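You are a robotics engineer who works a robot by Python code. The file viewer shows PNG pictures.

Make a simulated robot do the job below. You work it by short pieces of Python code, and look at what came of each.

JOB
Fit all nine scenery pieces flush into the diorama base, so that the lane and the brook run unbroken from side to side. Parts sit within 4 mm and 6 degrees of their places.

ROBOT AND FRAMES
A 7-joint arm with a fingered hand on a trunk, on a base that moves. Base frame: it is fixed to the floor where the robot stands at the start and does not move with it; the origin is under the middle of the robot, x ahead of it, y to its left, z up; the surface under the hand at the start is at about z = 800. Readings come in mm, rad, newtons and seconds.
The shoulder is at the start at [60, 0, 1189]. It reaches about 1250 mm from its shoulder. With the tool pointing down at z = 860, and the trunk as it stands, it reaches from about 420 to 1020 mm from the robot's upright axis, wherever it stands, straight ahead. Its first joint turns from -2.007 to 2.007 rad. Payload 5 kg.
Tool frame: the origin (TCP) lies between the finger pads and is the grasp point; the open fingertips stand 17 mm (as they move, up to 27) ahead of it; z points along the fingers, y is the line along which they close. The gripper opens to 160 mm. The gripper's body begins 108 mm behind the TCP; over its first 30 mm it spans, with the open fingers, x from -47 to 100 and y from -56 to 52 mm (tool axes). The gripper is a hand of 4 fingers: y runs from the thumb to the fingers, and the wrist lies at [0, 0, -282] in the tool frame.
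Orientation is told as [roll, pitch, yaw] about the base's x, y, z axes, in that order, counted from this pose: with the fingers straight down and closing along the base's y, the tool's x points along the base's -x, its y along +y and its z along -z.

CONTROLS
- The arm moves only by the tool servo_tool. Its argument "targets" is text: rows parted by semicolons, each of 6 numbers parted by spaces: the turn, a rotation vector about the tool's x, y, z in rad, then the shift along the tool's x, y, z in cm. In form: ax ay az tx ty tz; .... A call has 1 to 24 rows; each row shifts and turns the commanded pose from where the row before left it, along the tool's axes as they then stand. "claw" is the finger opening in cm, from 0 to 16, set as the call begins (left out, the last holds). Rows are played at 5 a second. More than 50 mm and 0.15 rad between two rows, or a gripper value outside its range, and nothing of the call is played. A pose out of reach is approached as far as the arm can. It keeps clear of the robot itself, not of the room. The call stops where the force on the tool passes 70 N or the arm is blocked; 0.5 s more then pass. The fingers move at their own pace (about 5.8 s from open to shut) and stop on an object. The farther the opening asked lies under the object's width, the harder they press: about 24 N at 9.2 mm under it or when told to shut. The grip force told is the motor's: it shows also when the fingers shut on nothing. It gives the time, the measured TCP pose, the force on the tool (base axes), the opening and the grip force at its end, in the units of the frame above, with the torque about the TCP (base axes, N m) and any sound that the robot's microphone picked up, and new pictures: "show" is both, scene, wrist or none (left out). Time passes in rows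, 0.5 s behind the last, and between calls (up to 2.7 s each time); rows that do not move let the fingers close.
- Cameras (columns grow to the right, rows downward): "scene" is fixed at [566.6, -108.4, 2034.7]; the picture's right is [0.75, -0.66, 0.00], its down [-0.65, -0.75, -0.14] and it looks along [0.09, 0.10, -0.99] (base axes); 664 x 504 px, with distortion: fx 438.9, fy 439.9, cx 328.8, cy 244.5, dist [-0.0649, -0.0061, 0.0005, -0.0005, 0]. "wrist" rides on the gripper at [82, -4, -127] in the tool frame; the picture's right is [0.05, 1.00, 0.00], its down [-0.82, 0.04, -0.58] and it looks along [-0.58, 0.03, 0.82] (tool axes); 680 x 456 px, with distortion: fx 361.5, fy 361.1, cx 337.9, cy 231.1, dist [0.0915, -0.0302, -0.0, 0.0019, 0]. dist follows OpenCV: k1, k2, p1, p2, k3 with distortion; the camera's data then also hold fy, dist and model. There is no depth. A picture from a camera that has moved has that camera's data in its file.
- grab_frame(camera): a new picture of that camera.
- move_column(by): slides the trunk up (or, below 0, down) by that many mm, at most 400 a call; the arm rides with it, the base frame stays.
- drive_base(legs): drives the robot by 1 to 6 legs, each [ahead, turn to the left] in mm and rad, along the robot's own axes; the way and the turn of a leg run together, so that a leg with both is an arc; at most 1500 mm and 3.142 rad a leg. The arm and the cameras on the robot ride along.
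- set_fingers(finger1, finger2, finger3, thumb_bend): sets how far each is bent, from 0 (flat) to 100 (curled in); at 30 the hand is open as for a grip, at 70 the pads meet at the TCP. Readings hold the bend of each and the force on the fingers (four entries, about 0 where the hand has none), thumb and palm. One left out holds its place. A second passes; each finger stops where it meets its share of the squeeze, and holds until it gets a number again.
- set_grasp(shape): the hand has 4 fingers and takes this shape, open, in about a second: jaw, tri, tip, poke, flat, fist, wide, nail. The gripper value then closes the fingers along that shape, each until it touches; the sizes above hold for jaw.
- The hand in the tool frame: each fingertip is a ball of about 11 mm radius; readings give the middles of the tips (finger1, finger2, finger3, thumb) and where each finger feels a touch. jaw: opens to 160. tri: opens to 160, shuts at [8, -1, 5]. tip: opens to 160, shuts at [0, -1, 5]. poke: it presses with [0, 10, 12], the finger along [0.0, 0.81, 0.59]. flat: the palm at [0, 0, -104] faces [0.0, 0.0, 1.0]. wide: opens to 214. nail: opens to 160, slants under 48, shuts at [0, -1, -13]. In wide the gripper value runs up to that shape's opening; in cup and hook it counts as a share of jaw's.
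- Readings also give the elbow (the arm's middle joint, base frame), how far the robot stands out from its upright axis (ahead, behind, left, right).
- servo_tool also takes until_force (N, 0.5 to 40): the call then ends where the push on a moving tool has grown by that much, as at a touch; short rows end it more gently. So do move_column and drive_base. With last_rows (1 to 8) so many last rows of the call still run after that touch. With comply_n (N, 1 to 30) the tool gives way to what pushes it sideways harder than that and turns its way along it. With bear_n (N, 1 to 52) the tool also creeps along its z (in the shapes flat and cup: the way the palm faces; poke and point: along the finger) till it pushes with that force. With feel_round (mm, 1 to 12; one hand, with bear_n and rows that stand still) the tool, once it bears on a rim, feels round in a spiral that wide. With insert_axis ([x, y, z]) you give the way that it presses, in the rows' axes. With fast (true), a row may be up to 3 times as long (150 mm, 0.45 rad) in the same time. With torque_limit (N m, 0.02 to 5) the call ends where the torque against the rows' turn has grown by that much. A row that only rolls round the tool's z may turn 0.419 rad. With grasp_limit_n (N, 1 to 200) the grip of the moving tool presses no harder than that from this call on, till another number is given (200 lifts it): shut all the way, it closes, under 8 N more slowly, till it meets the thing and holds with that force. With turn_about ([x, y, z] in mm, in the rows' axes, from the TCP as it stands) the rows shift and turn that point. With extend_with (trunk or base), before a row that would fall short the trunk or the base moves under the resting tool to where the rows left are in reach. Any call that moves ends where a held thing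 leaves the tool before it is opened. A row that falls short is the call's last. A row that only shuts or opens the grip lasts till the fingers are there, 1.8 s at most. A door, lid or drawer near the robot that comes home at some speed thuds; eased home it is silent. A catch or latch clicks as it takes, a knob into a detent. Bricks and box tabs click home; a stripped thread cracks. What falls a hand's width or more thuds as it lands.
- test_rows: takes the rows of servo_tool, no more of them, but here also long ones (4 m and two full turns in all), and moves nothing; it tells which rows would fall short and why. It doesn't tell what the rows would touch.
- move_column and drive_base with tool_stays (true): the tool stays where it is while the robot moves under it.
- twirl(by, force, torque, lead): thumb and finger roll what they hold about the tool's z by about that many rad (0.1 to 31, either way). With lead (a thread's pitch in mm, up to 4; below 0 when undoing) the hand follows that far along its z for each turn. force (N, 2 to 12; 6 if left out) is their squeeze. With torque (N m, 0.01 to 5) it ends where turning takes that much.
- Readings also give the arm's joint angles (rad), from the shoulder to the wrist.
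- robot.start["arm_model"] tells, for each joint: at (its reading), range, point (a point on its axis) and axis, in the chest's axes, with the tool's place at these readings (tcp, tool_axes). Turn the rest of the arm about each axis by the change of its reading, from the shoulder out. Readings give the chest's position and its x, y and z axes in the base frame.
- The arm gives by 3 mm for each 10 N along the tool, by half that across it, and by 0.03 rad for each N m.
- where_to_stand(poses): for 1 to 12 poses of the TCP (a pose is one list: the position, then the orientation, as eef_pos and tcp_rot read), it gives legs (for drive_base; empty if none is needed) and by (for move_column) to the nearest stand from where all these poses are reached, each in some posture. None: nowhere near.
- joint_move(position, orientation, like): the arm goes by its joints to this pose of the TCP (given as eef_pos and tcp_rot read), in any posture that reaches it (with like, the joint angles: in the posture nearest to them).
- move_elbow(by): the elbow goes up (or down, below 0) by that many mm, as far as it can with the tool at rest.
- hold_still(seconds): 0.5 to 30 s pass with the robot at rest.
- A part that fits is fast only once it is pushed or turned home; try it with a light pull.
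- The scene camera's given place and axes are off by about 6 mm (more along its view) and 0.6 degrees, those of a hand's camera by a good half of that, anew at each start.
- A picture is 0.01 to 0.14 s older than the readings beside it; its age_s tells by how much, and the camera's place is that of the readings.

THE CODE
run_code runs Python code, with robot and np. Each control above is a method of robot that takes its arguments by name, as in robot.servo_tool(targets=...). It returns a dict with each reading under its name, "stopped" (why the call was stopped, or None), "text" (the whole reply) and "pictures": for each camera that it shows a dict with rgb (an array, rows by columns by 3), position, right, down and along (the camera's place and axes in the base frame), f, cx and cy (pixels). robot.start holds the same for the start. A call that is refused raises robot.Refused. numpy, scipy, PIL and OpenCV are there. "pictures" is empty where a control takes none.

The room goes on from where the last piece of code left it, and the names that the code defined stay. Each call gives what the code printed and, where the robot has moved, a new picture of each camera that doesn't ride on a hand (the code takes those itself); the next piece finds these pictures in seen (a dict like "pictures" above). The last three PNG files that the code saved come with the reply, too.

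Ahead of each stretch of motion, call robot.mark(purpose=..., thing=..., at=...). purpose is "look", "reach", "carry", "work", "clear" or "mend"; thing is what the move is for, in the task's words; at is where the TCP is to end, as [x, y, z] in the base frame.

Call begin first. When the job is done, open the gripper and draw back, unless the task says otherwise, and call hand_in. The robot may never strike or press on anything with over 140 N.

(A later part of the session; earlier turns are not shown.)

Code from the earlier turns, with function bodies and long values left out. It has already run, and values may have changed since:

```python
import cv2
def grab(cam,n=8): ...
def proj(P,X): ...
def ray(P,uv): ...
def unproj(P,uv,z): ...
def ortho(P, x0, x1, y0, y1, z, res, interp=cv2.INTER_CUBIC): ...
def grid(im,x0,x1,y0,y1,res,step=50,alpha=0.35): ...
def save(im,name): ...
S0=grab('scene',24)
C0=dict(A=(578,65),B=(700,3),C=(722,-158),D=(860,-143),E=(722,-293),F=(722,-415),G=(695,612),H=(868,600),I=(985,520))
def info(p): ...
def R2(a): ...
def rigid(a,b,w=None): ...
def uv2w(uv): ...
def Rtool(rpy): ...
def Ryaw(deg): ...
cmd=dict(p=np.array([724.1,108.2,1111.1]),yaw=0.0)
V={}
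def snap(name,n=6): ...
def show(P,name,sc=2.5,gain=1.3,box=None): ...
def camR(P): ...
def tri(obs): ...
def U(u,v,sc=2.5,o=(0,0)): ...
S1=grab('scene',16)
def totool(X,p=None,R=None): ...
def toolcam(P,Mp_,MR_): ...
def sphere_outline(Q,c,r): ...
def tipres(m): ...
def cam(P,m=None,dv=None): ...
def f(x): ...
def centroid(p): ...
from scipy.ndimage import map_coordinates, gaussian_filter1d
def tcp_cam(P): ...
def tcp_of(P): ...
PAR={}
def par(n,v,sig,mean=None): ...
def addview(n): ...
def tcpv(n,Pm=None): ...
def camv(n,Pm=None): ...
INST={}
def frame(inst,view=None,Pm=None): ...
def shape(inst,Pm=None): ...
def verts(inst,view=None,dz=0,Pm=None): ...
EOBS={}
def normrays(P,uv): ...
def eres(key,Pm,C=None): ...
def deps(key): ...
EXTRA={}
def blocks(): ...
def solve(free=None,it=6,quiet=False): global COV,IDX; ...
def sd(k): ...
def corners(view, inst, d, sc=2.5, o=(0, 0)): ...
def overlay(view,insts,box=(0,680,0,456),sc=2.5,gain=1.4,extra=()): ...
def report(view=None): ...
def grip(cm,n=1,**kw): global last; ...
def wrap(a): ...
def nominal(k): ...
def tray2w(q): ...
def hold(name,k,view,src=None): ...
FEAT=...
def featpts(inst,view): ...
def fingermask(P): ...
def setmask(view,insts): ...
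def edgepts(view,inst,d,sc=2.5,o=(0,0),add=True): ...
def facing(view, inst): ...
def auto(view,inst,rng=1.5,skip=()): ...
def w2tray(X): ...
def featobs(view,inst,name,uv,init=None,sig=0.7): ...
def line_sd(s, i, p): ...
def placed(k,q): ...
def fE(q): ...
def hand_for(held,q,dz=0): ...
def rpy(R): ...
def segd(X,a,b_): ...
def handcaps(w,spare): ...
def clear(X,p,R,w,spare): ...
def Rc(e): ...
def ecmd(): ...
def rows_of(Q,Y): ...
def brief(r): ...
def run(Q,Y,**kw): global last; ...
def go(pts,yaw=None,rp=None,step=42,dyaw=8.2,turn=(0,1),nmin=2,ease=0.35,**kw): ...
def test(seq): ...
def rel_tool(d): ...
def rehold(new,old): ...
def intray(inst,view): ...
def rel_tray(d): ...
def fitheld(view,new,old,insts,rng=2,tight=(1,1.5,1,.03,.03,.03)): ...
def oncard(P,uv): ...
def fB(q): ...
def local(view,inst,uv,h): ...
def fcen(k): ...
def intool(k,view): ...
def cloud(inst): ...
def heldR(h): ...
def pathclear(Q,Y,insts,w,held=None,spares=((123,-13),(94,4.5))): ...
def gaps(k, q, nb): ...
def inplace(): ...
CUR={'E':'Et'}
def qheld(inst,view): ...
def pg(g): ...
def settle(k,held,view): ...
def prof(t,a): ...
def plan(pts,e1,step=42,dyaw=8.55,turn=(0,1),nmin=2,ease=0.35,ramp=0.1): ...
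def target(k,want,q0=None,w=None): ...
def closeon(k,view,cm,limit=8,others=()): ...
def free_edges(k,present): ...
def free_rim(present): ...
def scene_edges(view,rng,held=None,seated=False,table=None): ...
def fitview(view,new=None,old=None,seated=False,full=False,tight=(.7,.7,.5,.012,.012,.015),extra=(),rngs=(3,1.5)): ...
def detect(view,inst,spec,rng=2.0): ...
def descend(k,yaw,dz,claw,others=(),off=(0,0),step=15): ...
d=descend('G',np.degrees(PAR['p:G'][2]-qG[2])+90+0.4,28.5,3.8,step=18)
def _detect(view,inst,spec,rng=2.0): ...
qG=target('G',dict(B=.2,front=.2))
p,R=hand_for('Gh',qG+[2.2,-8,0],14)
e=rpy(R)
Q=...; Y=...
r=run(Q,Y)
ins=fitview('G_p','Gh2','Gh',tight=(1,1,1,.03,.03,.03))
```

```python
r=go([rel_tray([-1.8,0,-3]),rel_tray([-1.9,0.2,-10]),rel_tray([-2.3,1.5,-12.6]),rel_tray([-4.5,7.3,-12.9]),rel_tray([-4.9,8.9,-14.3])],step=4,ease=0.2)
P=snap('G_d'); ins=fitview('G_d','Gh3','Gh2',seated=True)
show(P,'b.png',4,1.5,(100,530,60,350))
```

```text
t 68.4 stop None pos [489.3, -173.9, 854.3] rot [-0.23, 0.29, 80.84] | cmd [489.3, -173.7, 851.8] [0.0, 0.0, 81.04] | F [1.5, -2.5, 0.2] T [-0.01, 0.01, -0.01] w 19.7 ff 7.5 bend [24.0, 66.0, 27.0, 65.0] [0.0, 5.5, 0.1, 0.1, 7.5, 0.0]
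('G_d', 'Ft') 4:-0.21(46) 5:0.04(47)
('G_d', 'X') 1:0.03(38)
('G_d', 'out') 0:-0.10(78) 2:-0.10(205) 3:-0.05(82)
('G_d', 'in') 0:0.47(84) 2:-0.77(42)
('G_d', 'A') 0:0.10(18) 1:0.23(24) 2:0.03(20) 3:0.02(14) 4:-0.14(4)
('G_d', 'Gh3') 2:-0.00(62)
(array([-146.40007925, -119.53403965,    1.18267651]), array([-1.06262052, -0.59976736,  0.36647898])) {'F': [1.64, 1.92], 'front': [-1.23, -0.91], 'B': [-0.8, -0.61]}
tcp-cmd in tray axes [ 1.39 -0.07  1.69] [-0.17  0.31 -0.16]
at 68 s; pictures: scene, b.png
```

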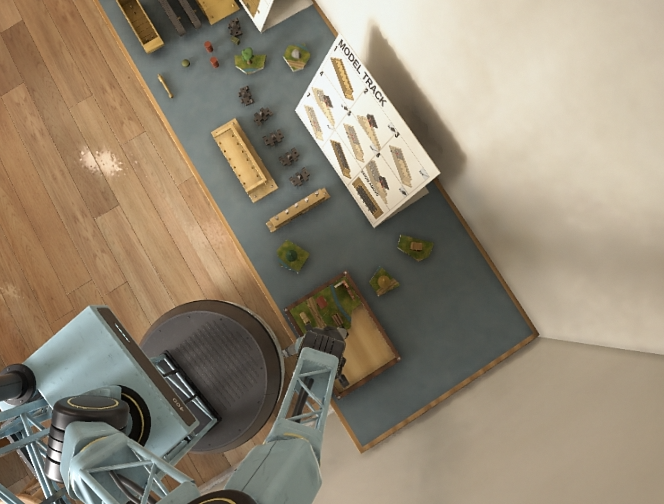

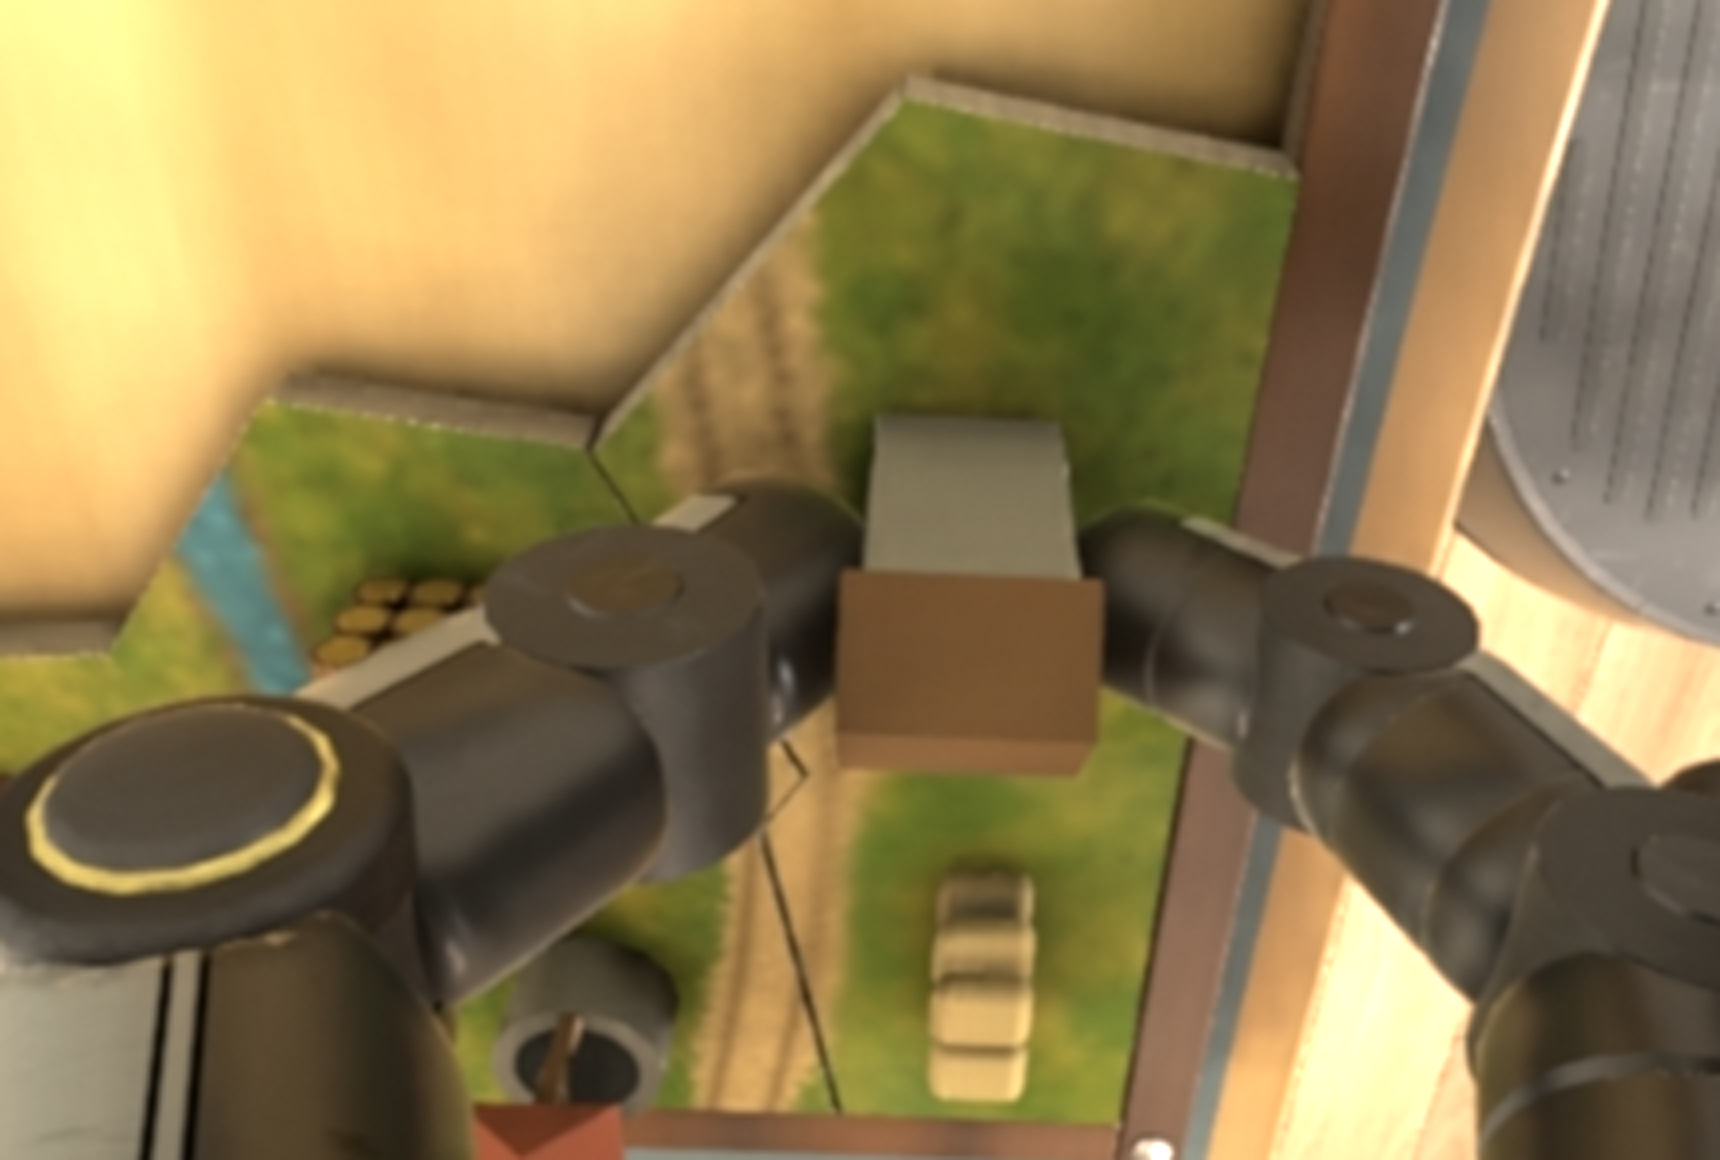

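```python
robot.mark(purpose='clear',thing='scenery piece with the sentry box',at=[500,-170,950])
p=rel_tray([0,0,-1.0]); r=run(np.array([cmd['p'],p,p,p]),np.array([ecmd()]*4),claw=3.8)
P=snap('G_r'); addview('G_r'); settle('G','Gh3','G_d'); ins=fitview('G_r',extra=['p:Gt']); print(pg(gaps('G',PAR['p:Gt'],inplace())))
show(P,'b.png',4,1.5,(100,530,60,350))
def test_from(st,seq):
    test([((*(R2(-st[2])@(np.array(p[:2])-st[:2])),p[2]),y-np.degrees(st[2])) for p,y in seq])
pl={k:tray2w(nominal(k))[:2].round() for k in 'HIACD'}; print(pl)
for st in [np.array([110,99,0.78]),np.array([115,80,0.65])]:
    print(st)
    test_from(st,[((640,300,950),110),((865,595,940),90),((865,595,855),90),((865,595,950),90),((*pl['H'],950),31),((*pl['H'],870),31),((*pl['H'],950),31),((760,480,950),32),((982,515,910),32),((982,515,829),32),((982,515,940),32),((760,480,950),32),((*pl['I'],950),-9),((*pl['I'],843),-9),((*pl['I'],950),-9),((578,65,950),-9),((578,65,845),-9),((*pl['D'],950),-9),((*pl['D'],845),-9),((*pl['D'],845),40),((*pl['D'],845),81)])
```

```text
t 70.4 stop None pos [488.8, -173.8, 851.6] rot [-0.11, 0.17, 80.84] | cmd [489.3, -173.7, 850.8] [0.0, 0.0, 81.04] | F [0.1, -0.6, 0.2] T [-0.01, -0.03, 0.02] w 40.2 ff 0.1 bend [1.0, 61.0, 1.0, 60.0] [0.0, 0.0, 0.0, 0.1, 0.0, 0.1]
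('G_r', 'Ft') 4:-0.16(46) 5:0.06(49)
('G_r', 'Gt') 2:0.02(51)
('G_r', 'X') 1:-0.02(38)
('G_r', 'out') 0:-0.10(50) 2:-0.05(222) 3:0.05(83)
('G_r', 'in') 0:0.47(72) 2:-0.31(42)
('G_r', 'A') 0:0.10(23) 1:0.05(25) 2:-0.04(27) 3:0.06(14) 4:-0.93(5)
tcp-cmd in tray axes [0.25 0.83 0.3 ] [-0.1   0.23 -0.16]
{'F': [2.38, 1.47], 'front': [-0.4, -1.67], 'B': [-0.14, -1.07]}
{'H': array([ 609., -211.]), 'I': array([ 541., -231.]), 'A': array([ 586., -295.]), 'C': array([ 517., -296.]), 'D': array([ 468., -266.])}
[110.    99.     0.78]
Traceback (most recent call last):
  File "code49", line 11, in <module>
    test_from(st,[((640,300,950),110),((865,595,940),90),((865,595,855),90),((865,595,950),90),((*pl['H'],950),31),((*pl['H'],870),31),((*pl['H'],950),31),((760,480,950),32),((982,515,910),32),((982,515,829),32),((982,515,940),32),((760,480,950),32),((*pl['I'],950),-9),((*pl['I'],843),-9),((*pl['I'],950),-9),((578,65,950),-9),((578,65,845),-9),((*pl['D'],950),-9),((*pl['D'],845),-9),((*pl['D'],845),40),((*pl['D'],845),81)])
    ~~~~~~~~~^^^^^^^^^^^^^^^^^^^^^^^^^^^^^^^^^^^^^^^^^^^^^^^^^^^^^^^^^^^^^^^^^^^^^^^^^^^^^^^^^^^^^^^^^^^^^^^^^^^^^^^^^^^^^^^^^^^^^^^^^^^^^^^^^^^^^^^^^^^^^^^^^^^^^^^^^^^^^^^^^^^^^^^^^^^^^^^^^^^^^^^^^^^^^^^^^^^^^^^^^^^^^^^^^^^^^^^^^^^^^^^^^^^^^^^^^^^^^^^^^^^^^^^^^^^^^^^^^^^^^^^^^^^^^^^^^^^^^^^^^^^^^^^^^^^^^^^^^^^^^^^^^^^^^^^^^^^^^^^^^^^^^^^^^^^^^^^^^^^^^^^^^^^^^^^^^^^^^^^^^^^^^^^^^^^^^^^^^^^^^^^^^^^^^^^^^^^^^^^^^^^^^^^^^^^^^^
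  File "code49", line 7, in test_from
    test([((*(R2(-st[2])@(np.array(p[:2])-st[:2])),p[2]),y-np.degrees(st[2])) for p,y in seq])
    ~~~~^^^^^^^^^^^^^^^^^^^^^^^^^^^^^^^^^^^^^^^^^^^^^^^^^^^^^^^^^^^^^^^^^^^^^^^^^^^^^^^^^^^^^^
  File "code20", line 43, in test
    print(robot.test_rows(targets='; '.join(rows_of(Q,Y)))['text'])
          ~~~~~~~~~~~~~~~^^^^^^^^^^^^^^^^^^^^^^^^^^^^^^^^^
Refused: row 16 goes too far
at 70 s; pictures: scene, b.png
```

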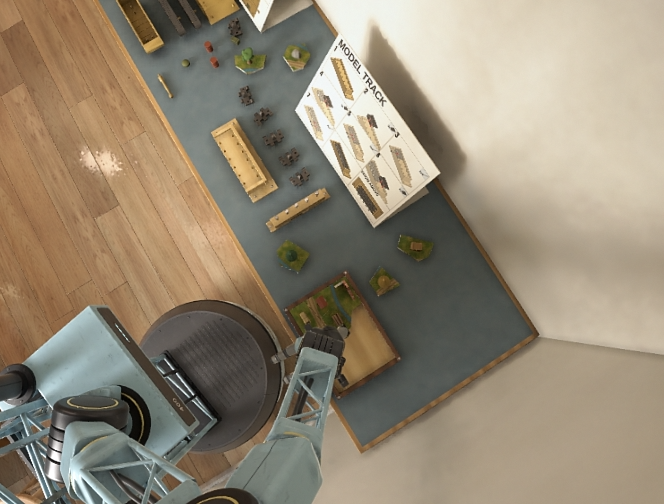

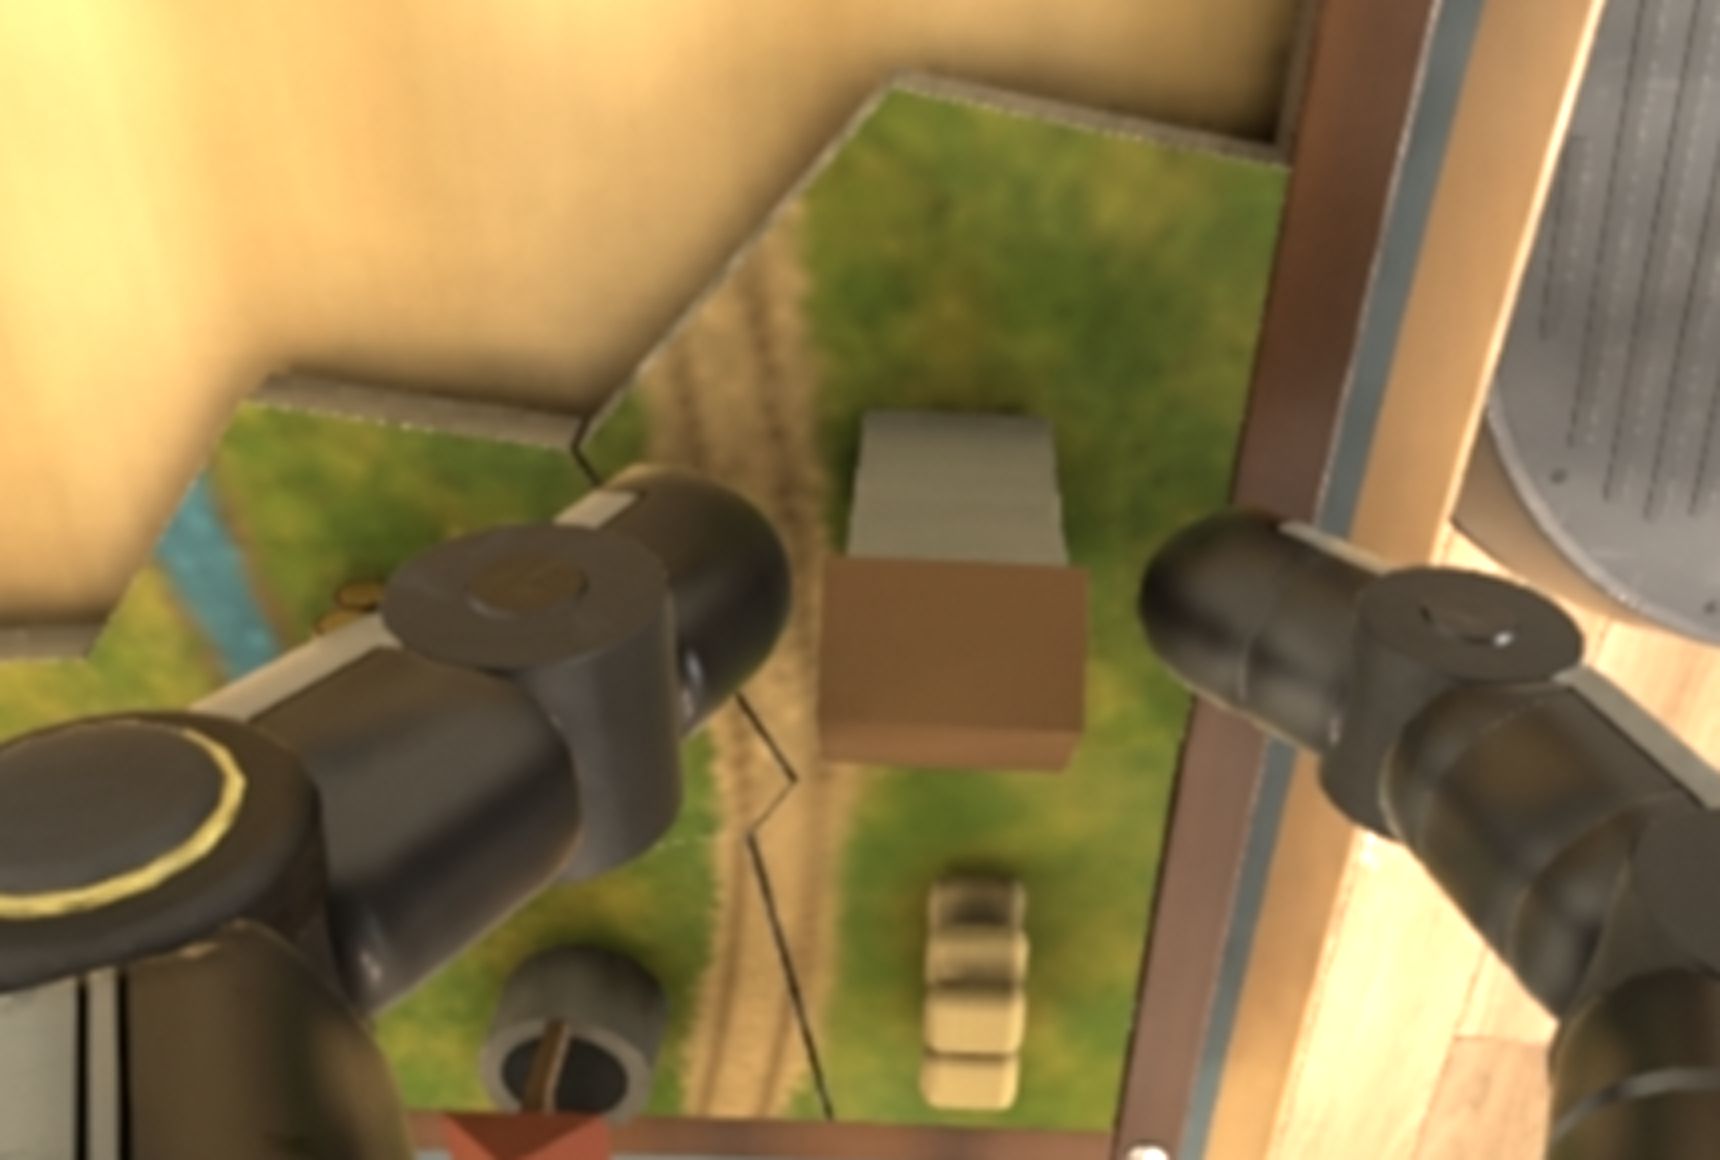

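```python
detect('G_r','Gt',{2:0}); edgepts('G_r','Gt',{0:[(586,450),(742,694)],1:[(588,447),(890,89)],3:[(1288,172),(1233,490)]},4,(100,60)); o_=EOBS[('G_r','Gt')]; o_['w'][:-6]=0.8; o_['w'][-6:]=2; solve(['p:Gt'],quiet=True); print(pg(gaps('G',PAR['p:Gt'],inplace())))
for st in [np.array([110,99,0.78])]:
    print(st)
    test_from(st,[((640,300,950),110),((865,595,940),90),((865,595,855),90),((865,595,950),90),((*pl['H'],950),31),((*pl['H'],870),31)])
    test_from(st,[((640,300,950),60),((760,480,950),32),((982,515,910),32),((982,515,829),32),((982,515,940),32),((760,480,950),32),((*pl['I'],950),-9),((*pl['I'],843),-9),((*pl['I'],950),-9),((578,65,950),-9),((578,65,845),-9),((*pl['D'],950),-9),((*pl['D'],845),-9),((*pl['D'],845),40),((*pl['D'],845),81)])
S2=grab('scene',16)
ims=[]
for k in 'IH':
    uv=proj(S0,[*C0[k],815]); x,y=np.int32(uv); ims.append(cv2.resize(((S0['rgb']+S1['rgb']+S2['rgb'])/3)[y-22:y+22,x-22:x+22],None,fx=18,fy=18,interpolation=cv2.INTER_LANCZOS4)*1.2)
save(np.hstack(ims),'a.png')
save(np.hstack([cv2.resize(V[v]['rgb'][b[2]:b[3],b[0]:b[1]],(800,800),interpolation=cv2.INTER_CUBIC)*1.8 for v,b in [('B_h',(345,435,310,400)),('E_h',(580,680,60,160))]]),'b.png')
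```

```text
{'F': [2.36, 1.37], 'front': [-0.26, -1.63], 'B': [-0.08, -1.08]}
[110.    99.     0.78]
every row is in reach
fingertips at the last pose, as now bent (base frame): [[137.0, -442.0, 886.0], [143.0, -542.0, 865.0], [195.0, -456.0, 886.0], [129.0, -602.0, 867.0]]
would fall short: row 15 (row 15: the arm would meet the robot's body; short by 0.0 mm and 0.524 rad; another posture of the arm reaches the last pose; with extend_with the robot looks for a place from which the rows are in reach)
fingertips at the last pose, as now bent (base frame): [[-101.0, -427.0, 861.0], [-20.0, -487.0, 840.0], [-52.0, -392.0, 861.0], [16.0, -536.0, 842.0]]
at 70 s; pictures: scene, a.png, b.png
```

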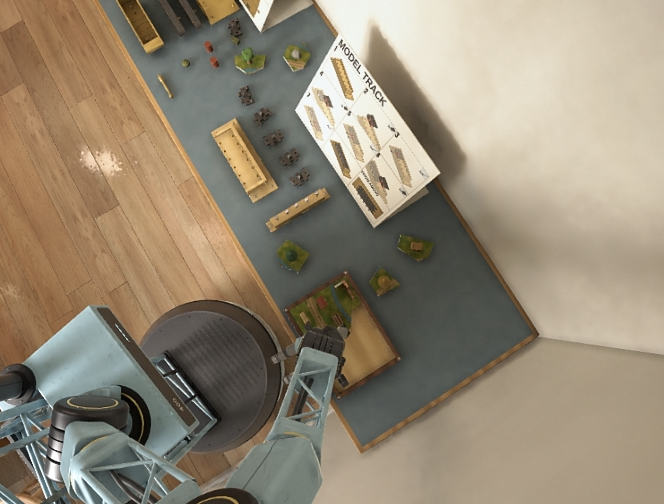

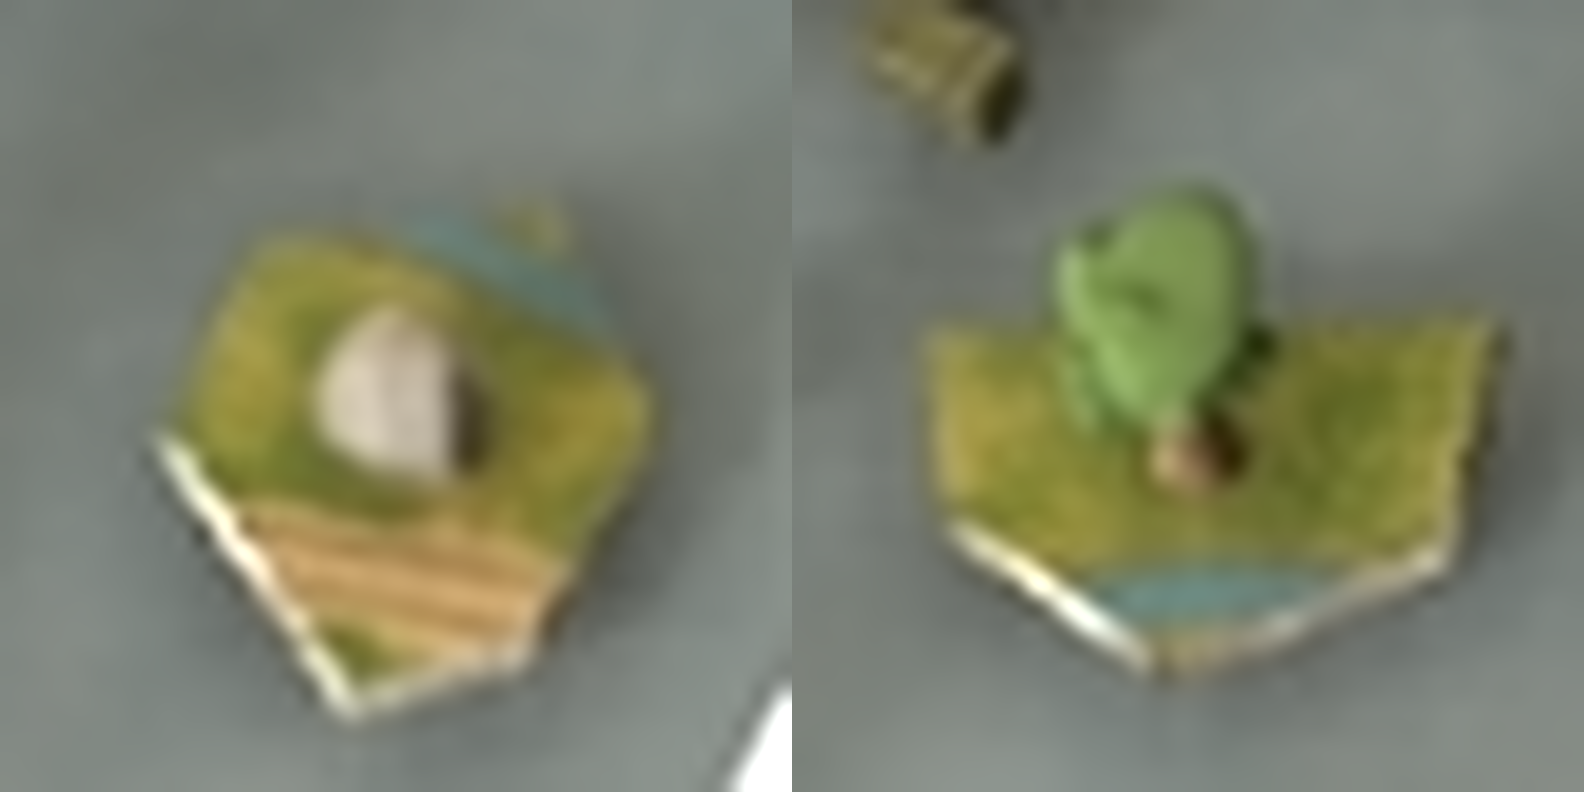

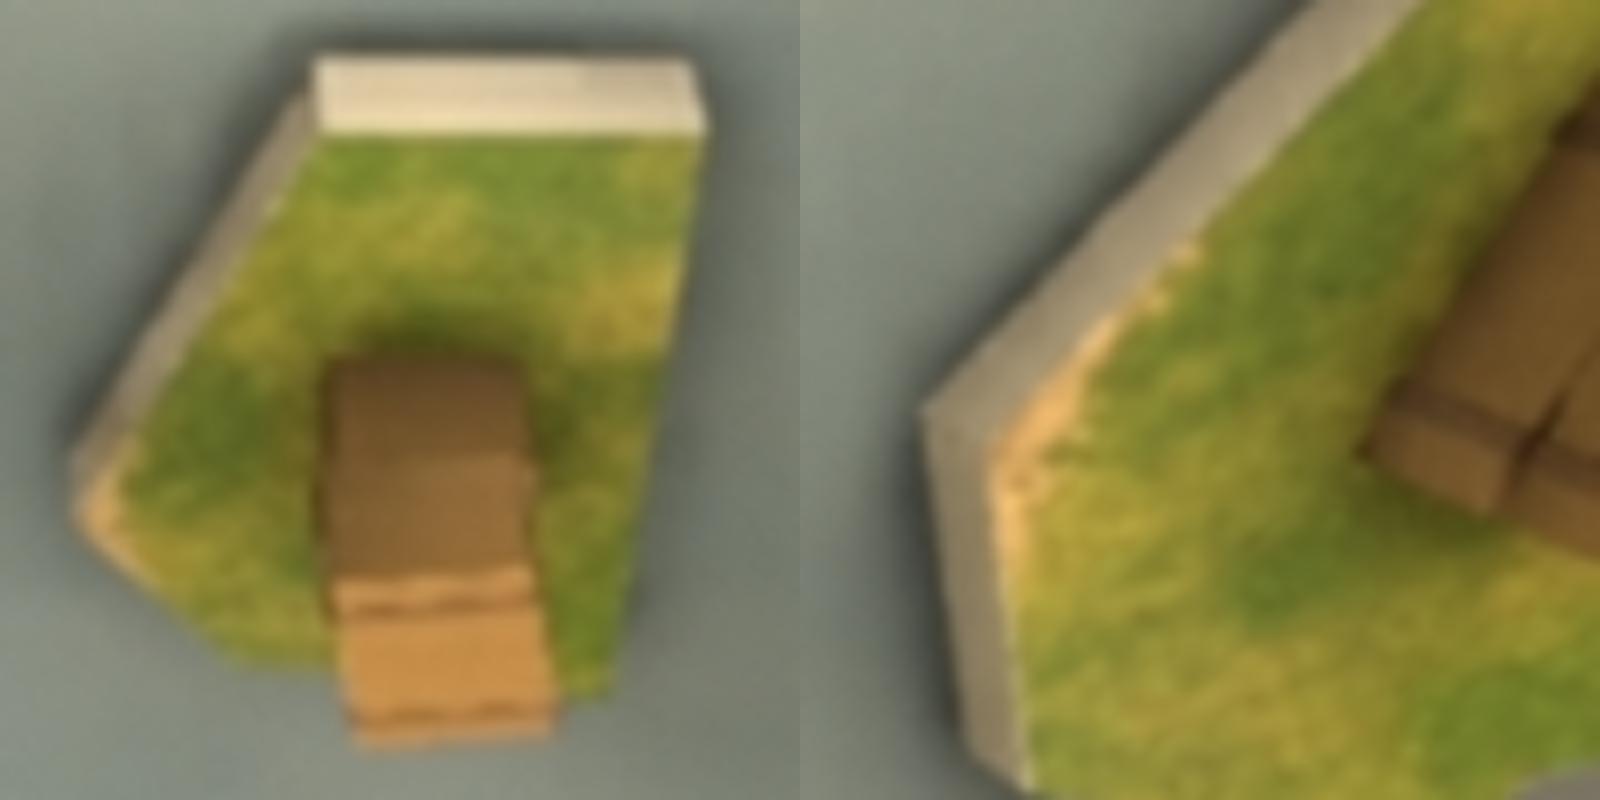

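```python
r=go([cmd['p']+[0,0,50],cmd['p']+[20,8,105]],step=30)
P=snap('G_u'); addview('G_u')
robot.mark(purpose='reach',thing='scenery piece with the leafy tree',at=[862,594,860])
last=robot.drive_base(legs=[[20,0.78],[130,0]]); print(last['text'])
P=grab('wrist',4); show(P,'b.png',2)
ins=fitview('G_u',extra=['p:Gt','p:Ft']); save(overlay('G_u',ins),'a.png')
```

```text
t 72.1 stop None pos [506.1, -165.5, 955.2] rot [-0.11, 0.29, 80.84] | cmd [509.3, -165.7, 955.8] [0.0, 0.0, 81.04] | F [-0.2, -0.1, 0.4] T [-0.01, 0.0, -0.01] w 40.2 ff 0.1 bend [1.0, 61.0, 1.0, 60.0] [0.0, 0.0, 0.0, 0.1, 0.1, 0.1]
clock: 75.5
eef_pos: [591.5, 321.1, 956.5]
tcp_rot: [-0.002, 0.007, 2.168]
force: [-0.4, -1.2, 0.9]
ft_torque: [0.04, -0.03, 0.01]
grip_width: 40.2
finger_force: 0.1
shape: tip
bend: [1.0, 61.0, 1.0, 60.0]
finger forces: [0.0, 0.0, 0.0, 0.0, 0.0, 0.0]
fingertips: [[29.5, 125.5, -14.6], [0.1, 29.4, 5.1], [-29.6, 125.7, -15.2], [0.3, -32.2, 4.8]]
joint angles: [1.03, 0.538, 0.794, 2.281, -0.726, 0.59, -2.66]
elbow: [431.5, 88.1, 1604.0]
trunk travel left (down, up): [-545.0, 445.0]
robot x, y, heading: [112.1, 94.6, 0.758]
stands out: [593.0, 310.0, 350.0, 350.0]
chest position: [108.3, 92.7, 1189.0]
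chest axes: [[0.7271, 0.6865, 0.0006], [-0.6865, 0.7271, 0.0], [-0.0005, -0.0004, 1.0]]
('G_u', 'Ft') 4:-0.11(36)
('G_u', 'out') 0:0.14(156) 2:0.22(152) 3:-0.09(59)
('G_u', 'in') 0:0.57(95)
('G_u', 'A') 0:0.00(20) 1:-0.41(32) 2:0.11(23) 3:-0.21(11)
('G_u', 'C') 0:-0.16(22) 1:-0.00(61) 2:-0.11(36) 3:-0.05(32)
tcp-cmd in tray axes [-1.17 -0.06  0.26] [-0.03  0.24 -0.19]
at 75 s; pictures: scene, b.png, a.png
```

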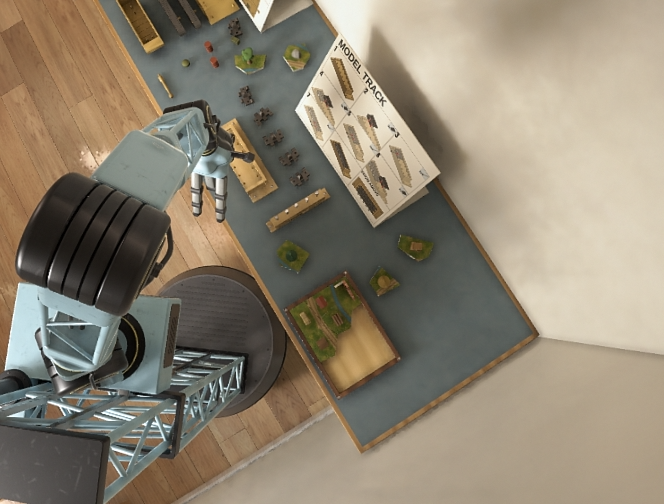

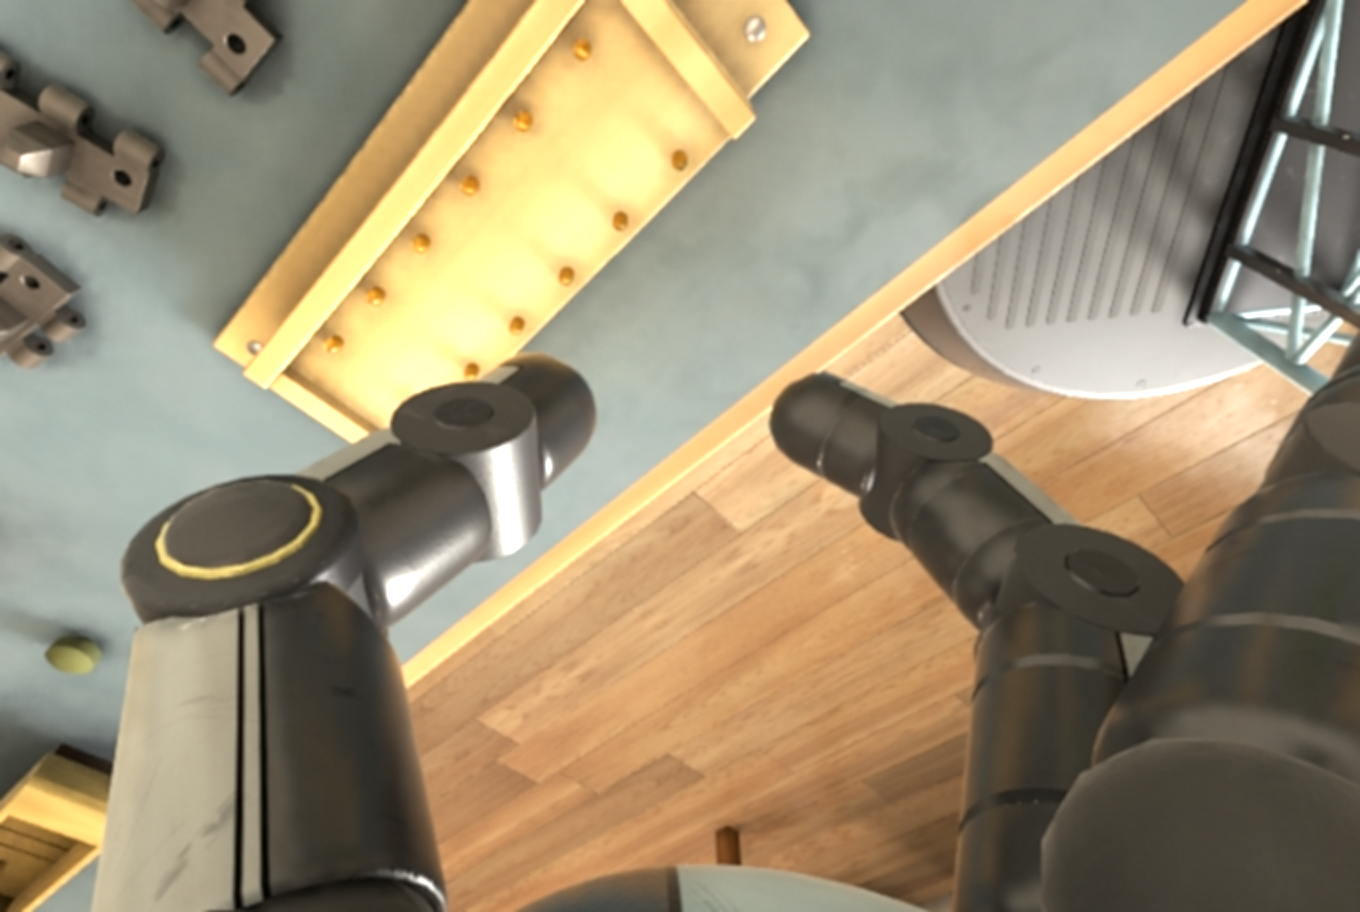

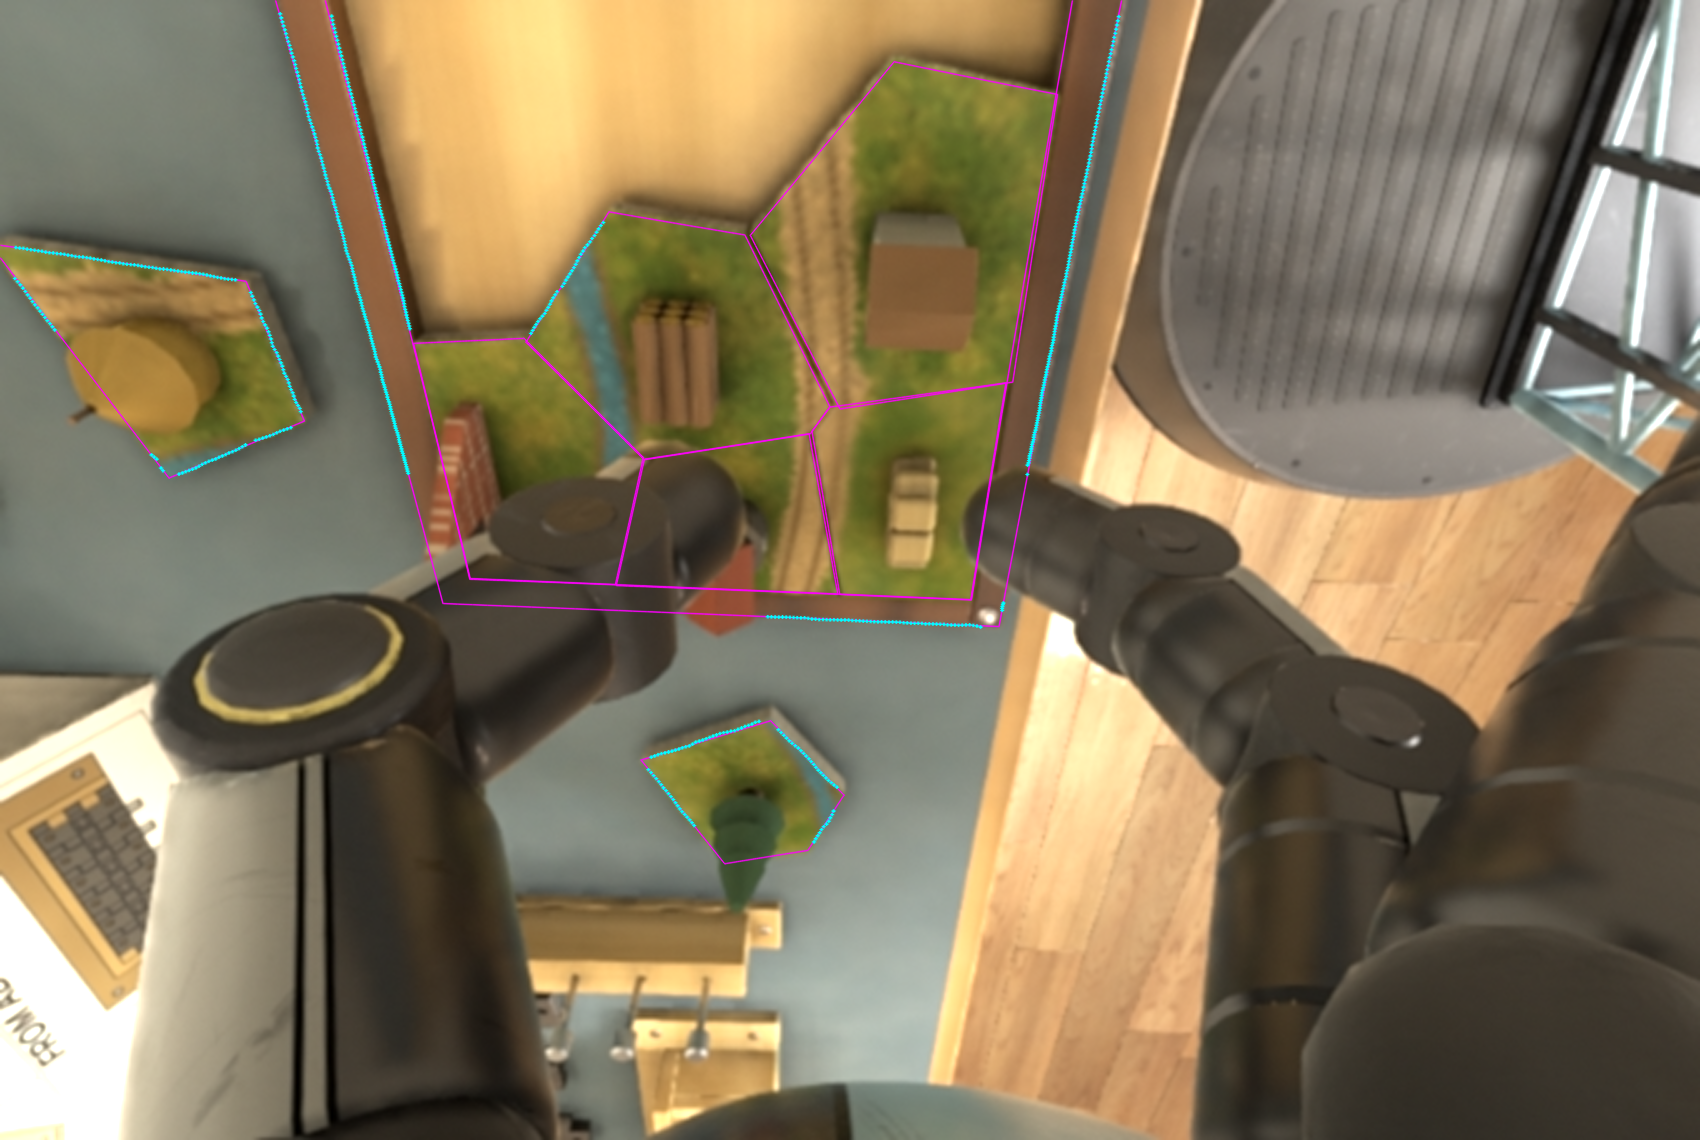

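```python
cmd.update(p=np.array([591.7,321.6,956.0]),yaw=124.3,rp=np.array([-0.05,0.15]))
c=fcen('H'); print(c)
r=go([(c[0]-25,c[1]-25,958),(c[0],c[1],925)],90,rp=[0,0],step=46,ease=0.25,claw=5.0)
P=snap('H_h'); addview('H_h'); save(overlay('H_h',['H','I']),'a.png'); show(P,'b.png',7,1.2,(240,440,40,210))
```

```text
[861.95225677 594.80824945]
t 78.4 stop None pos [863.6, 593.8, 922.7] rot [0.11, 0.23, 89.95] | cmd [862.0, 594.8, 925.0] [0.0, 0.0, 90.0] | F [0.5, 0.2, 1.0] T [0.02, 0.01, 0.01] w 50.6 ff 0.0 bend [1.0, 58.0, 1.0, 58.0] [0.0, 0.0, 0.1, 0.0, 0.0, 0.0]
at 78 s; pictures: scene, a.png, b.png
```

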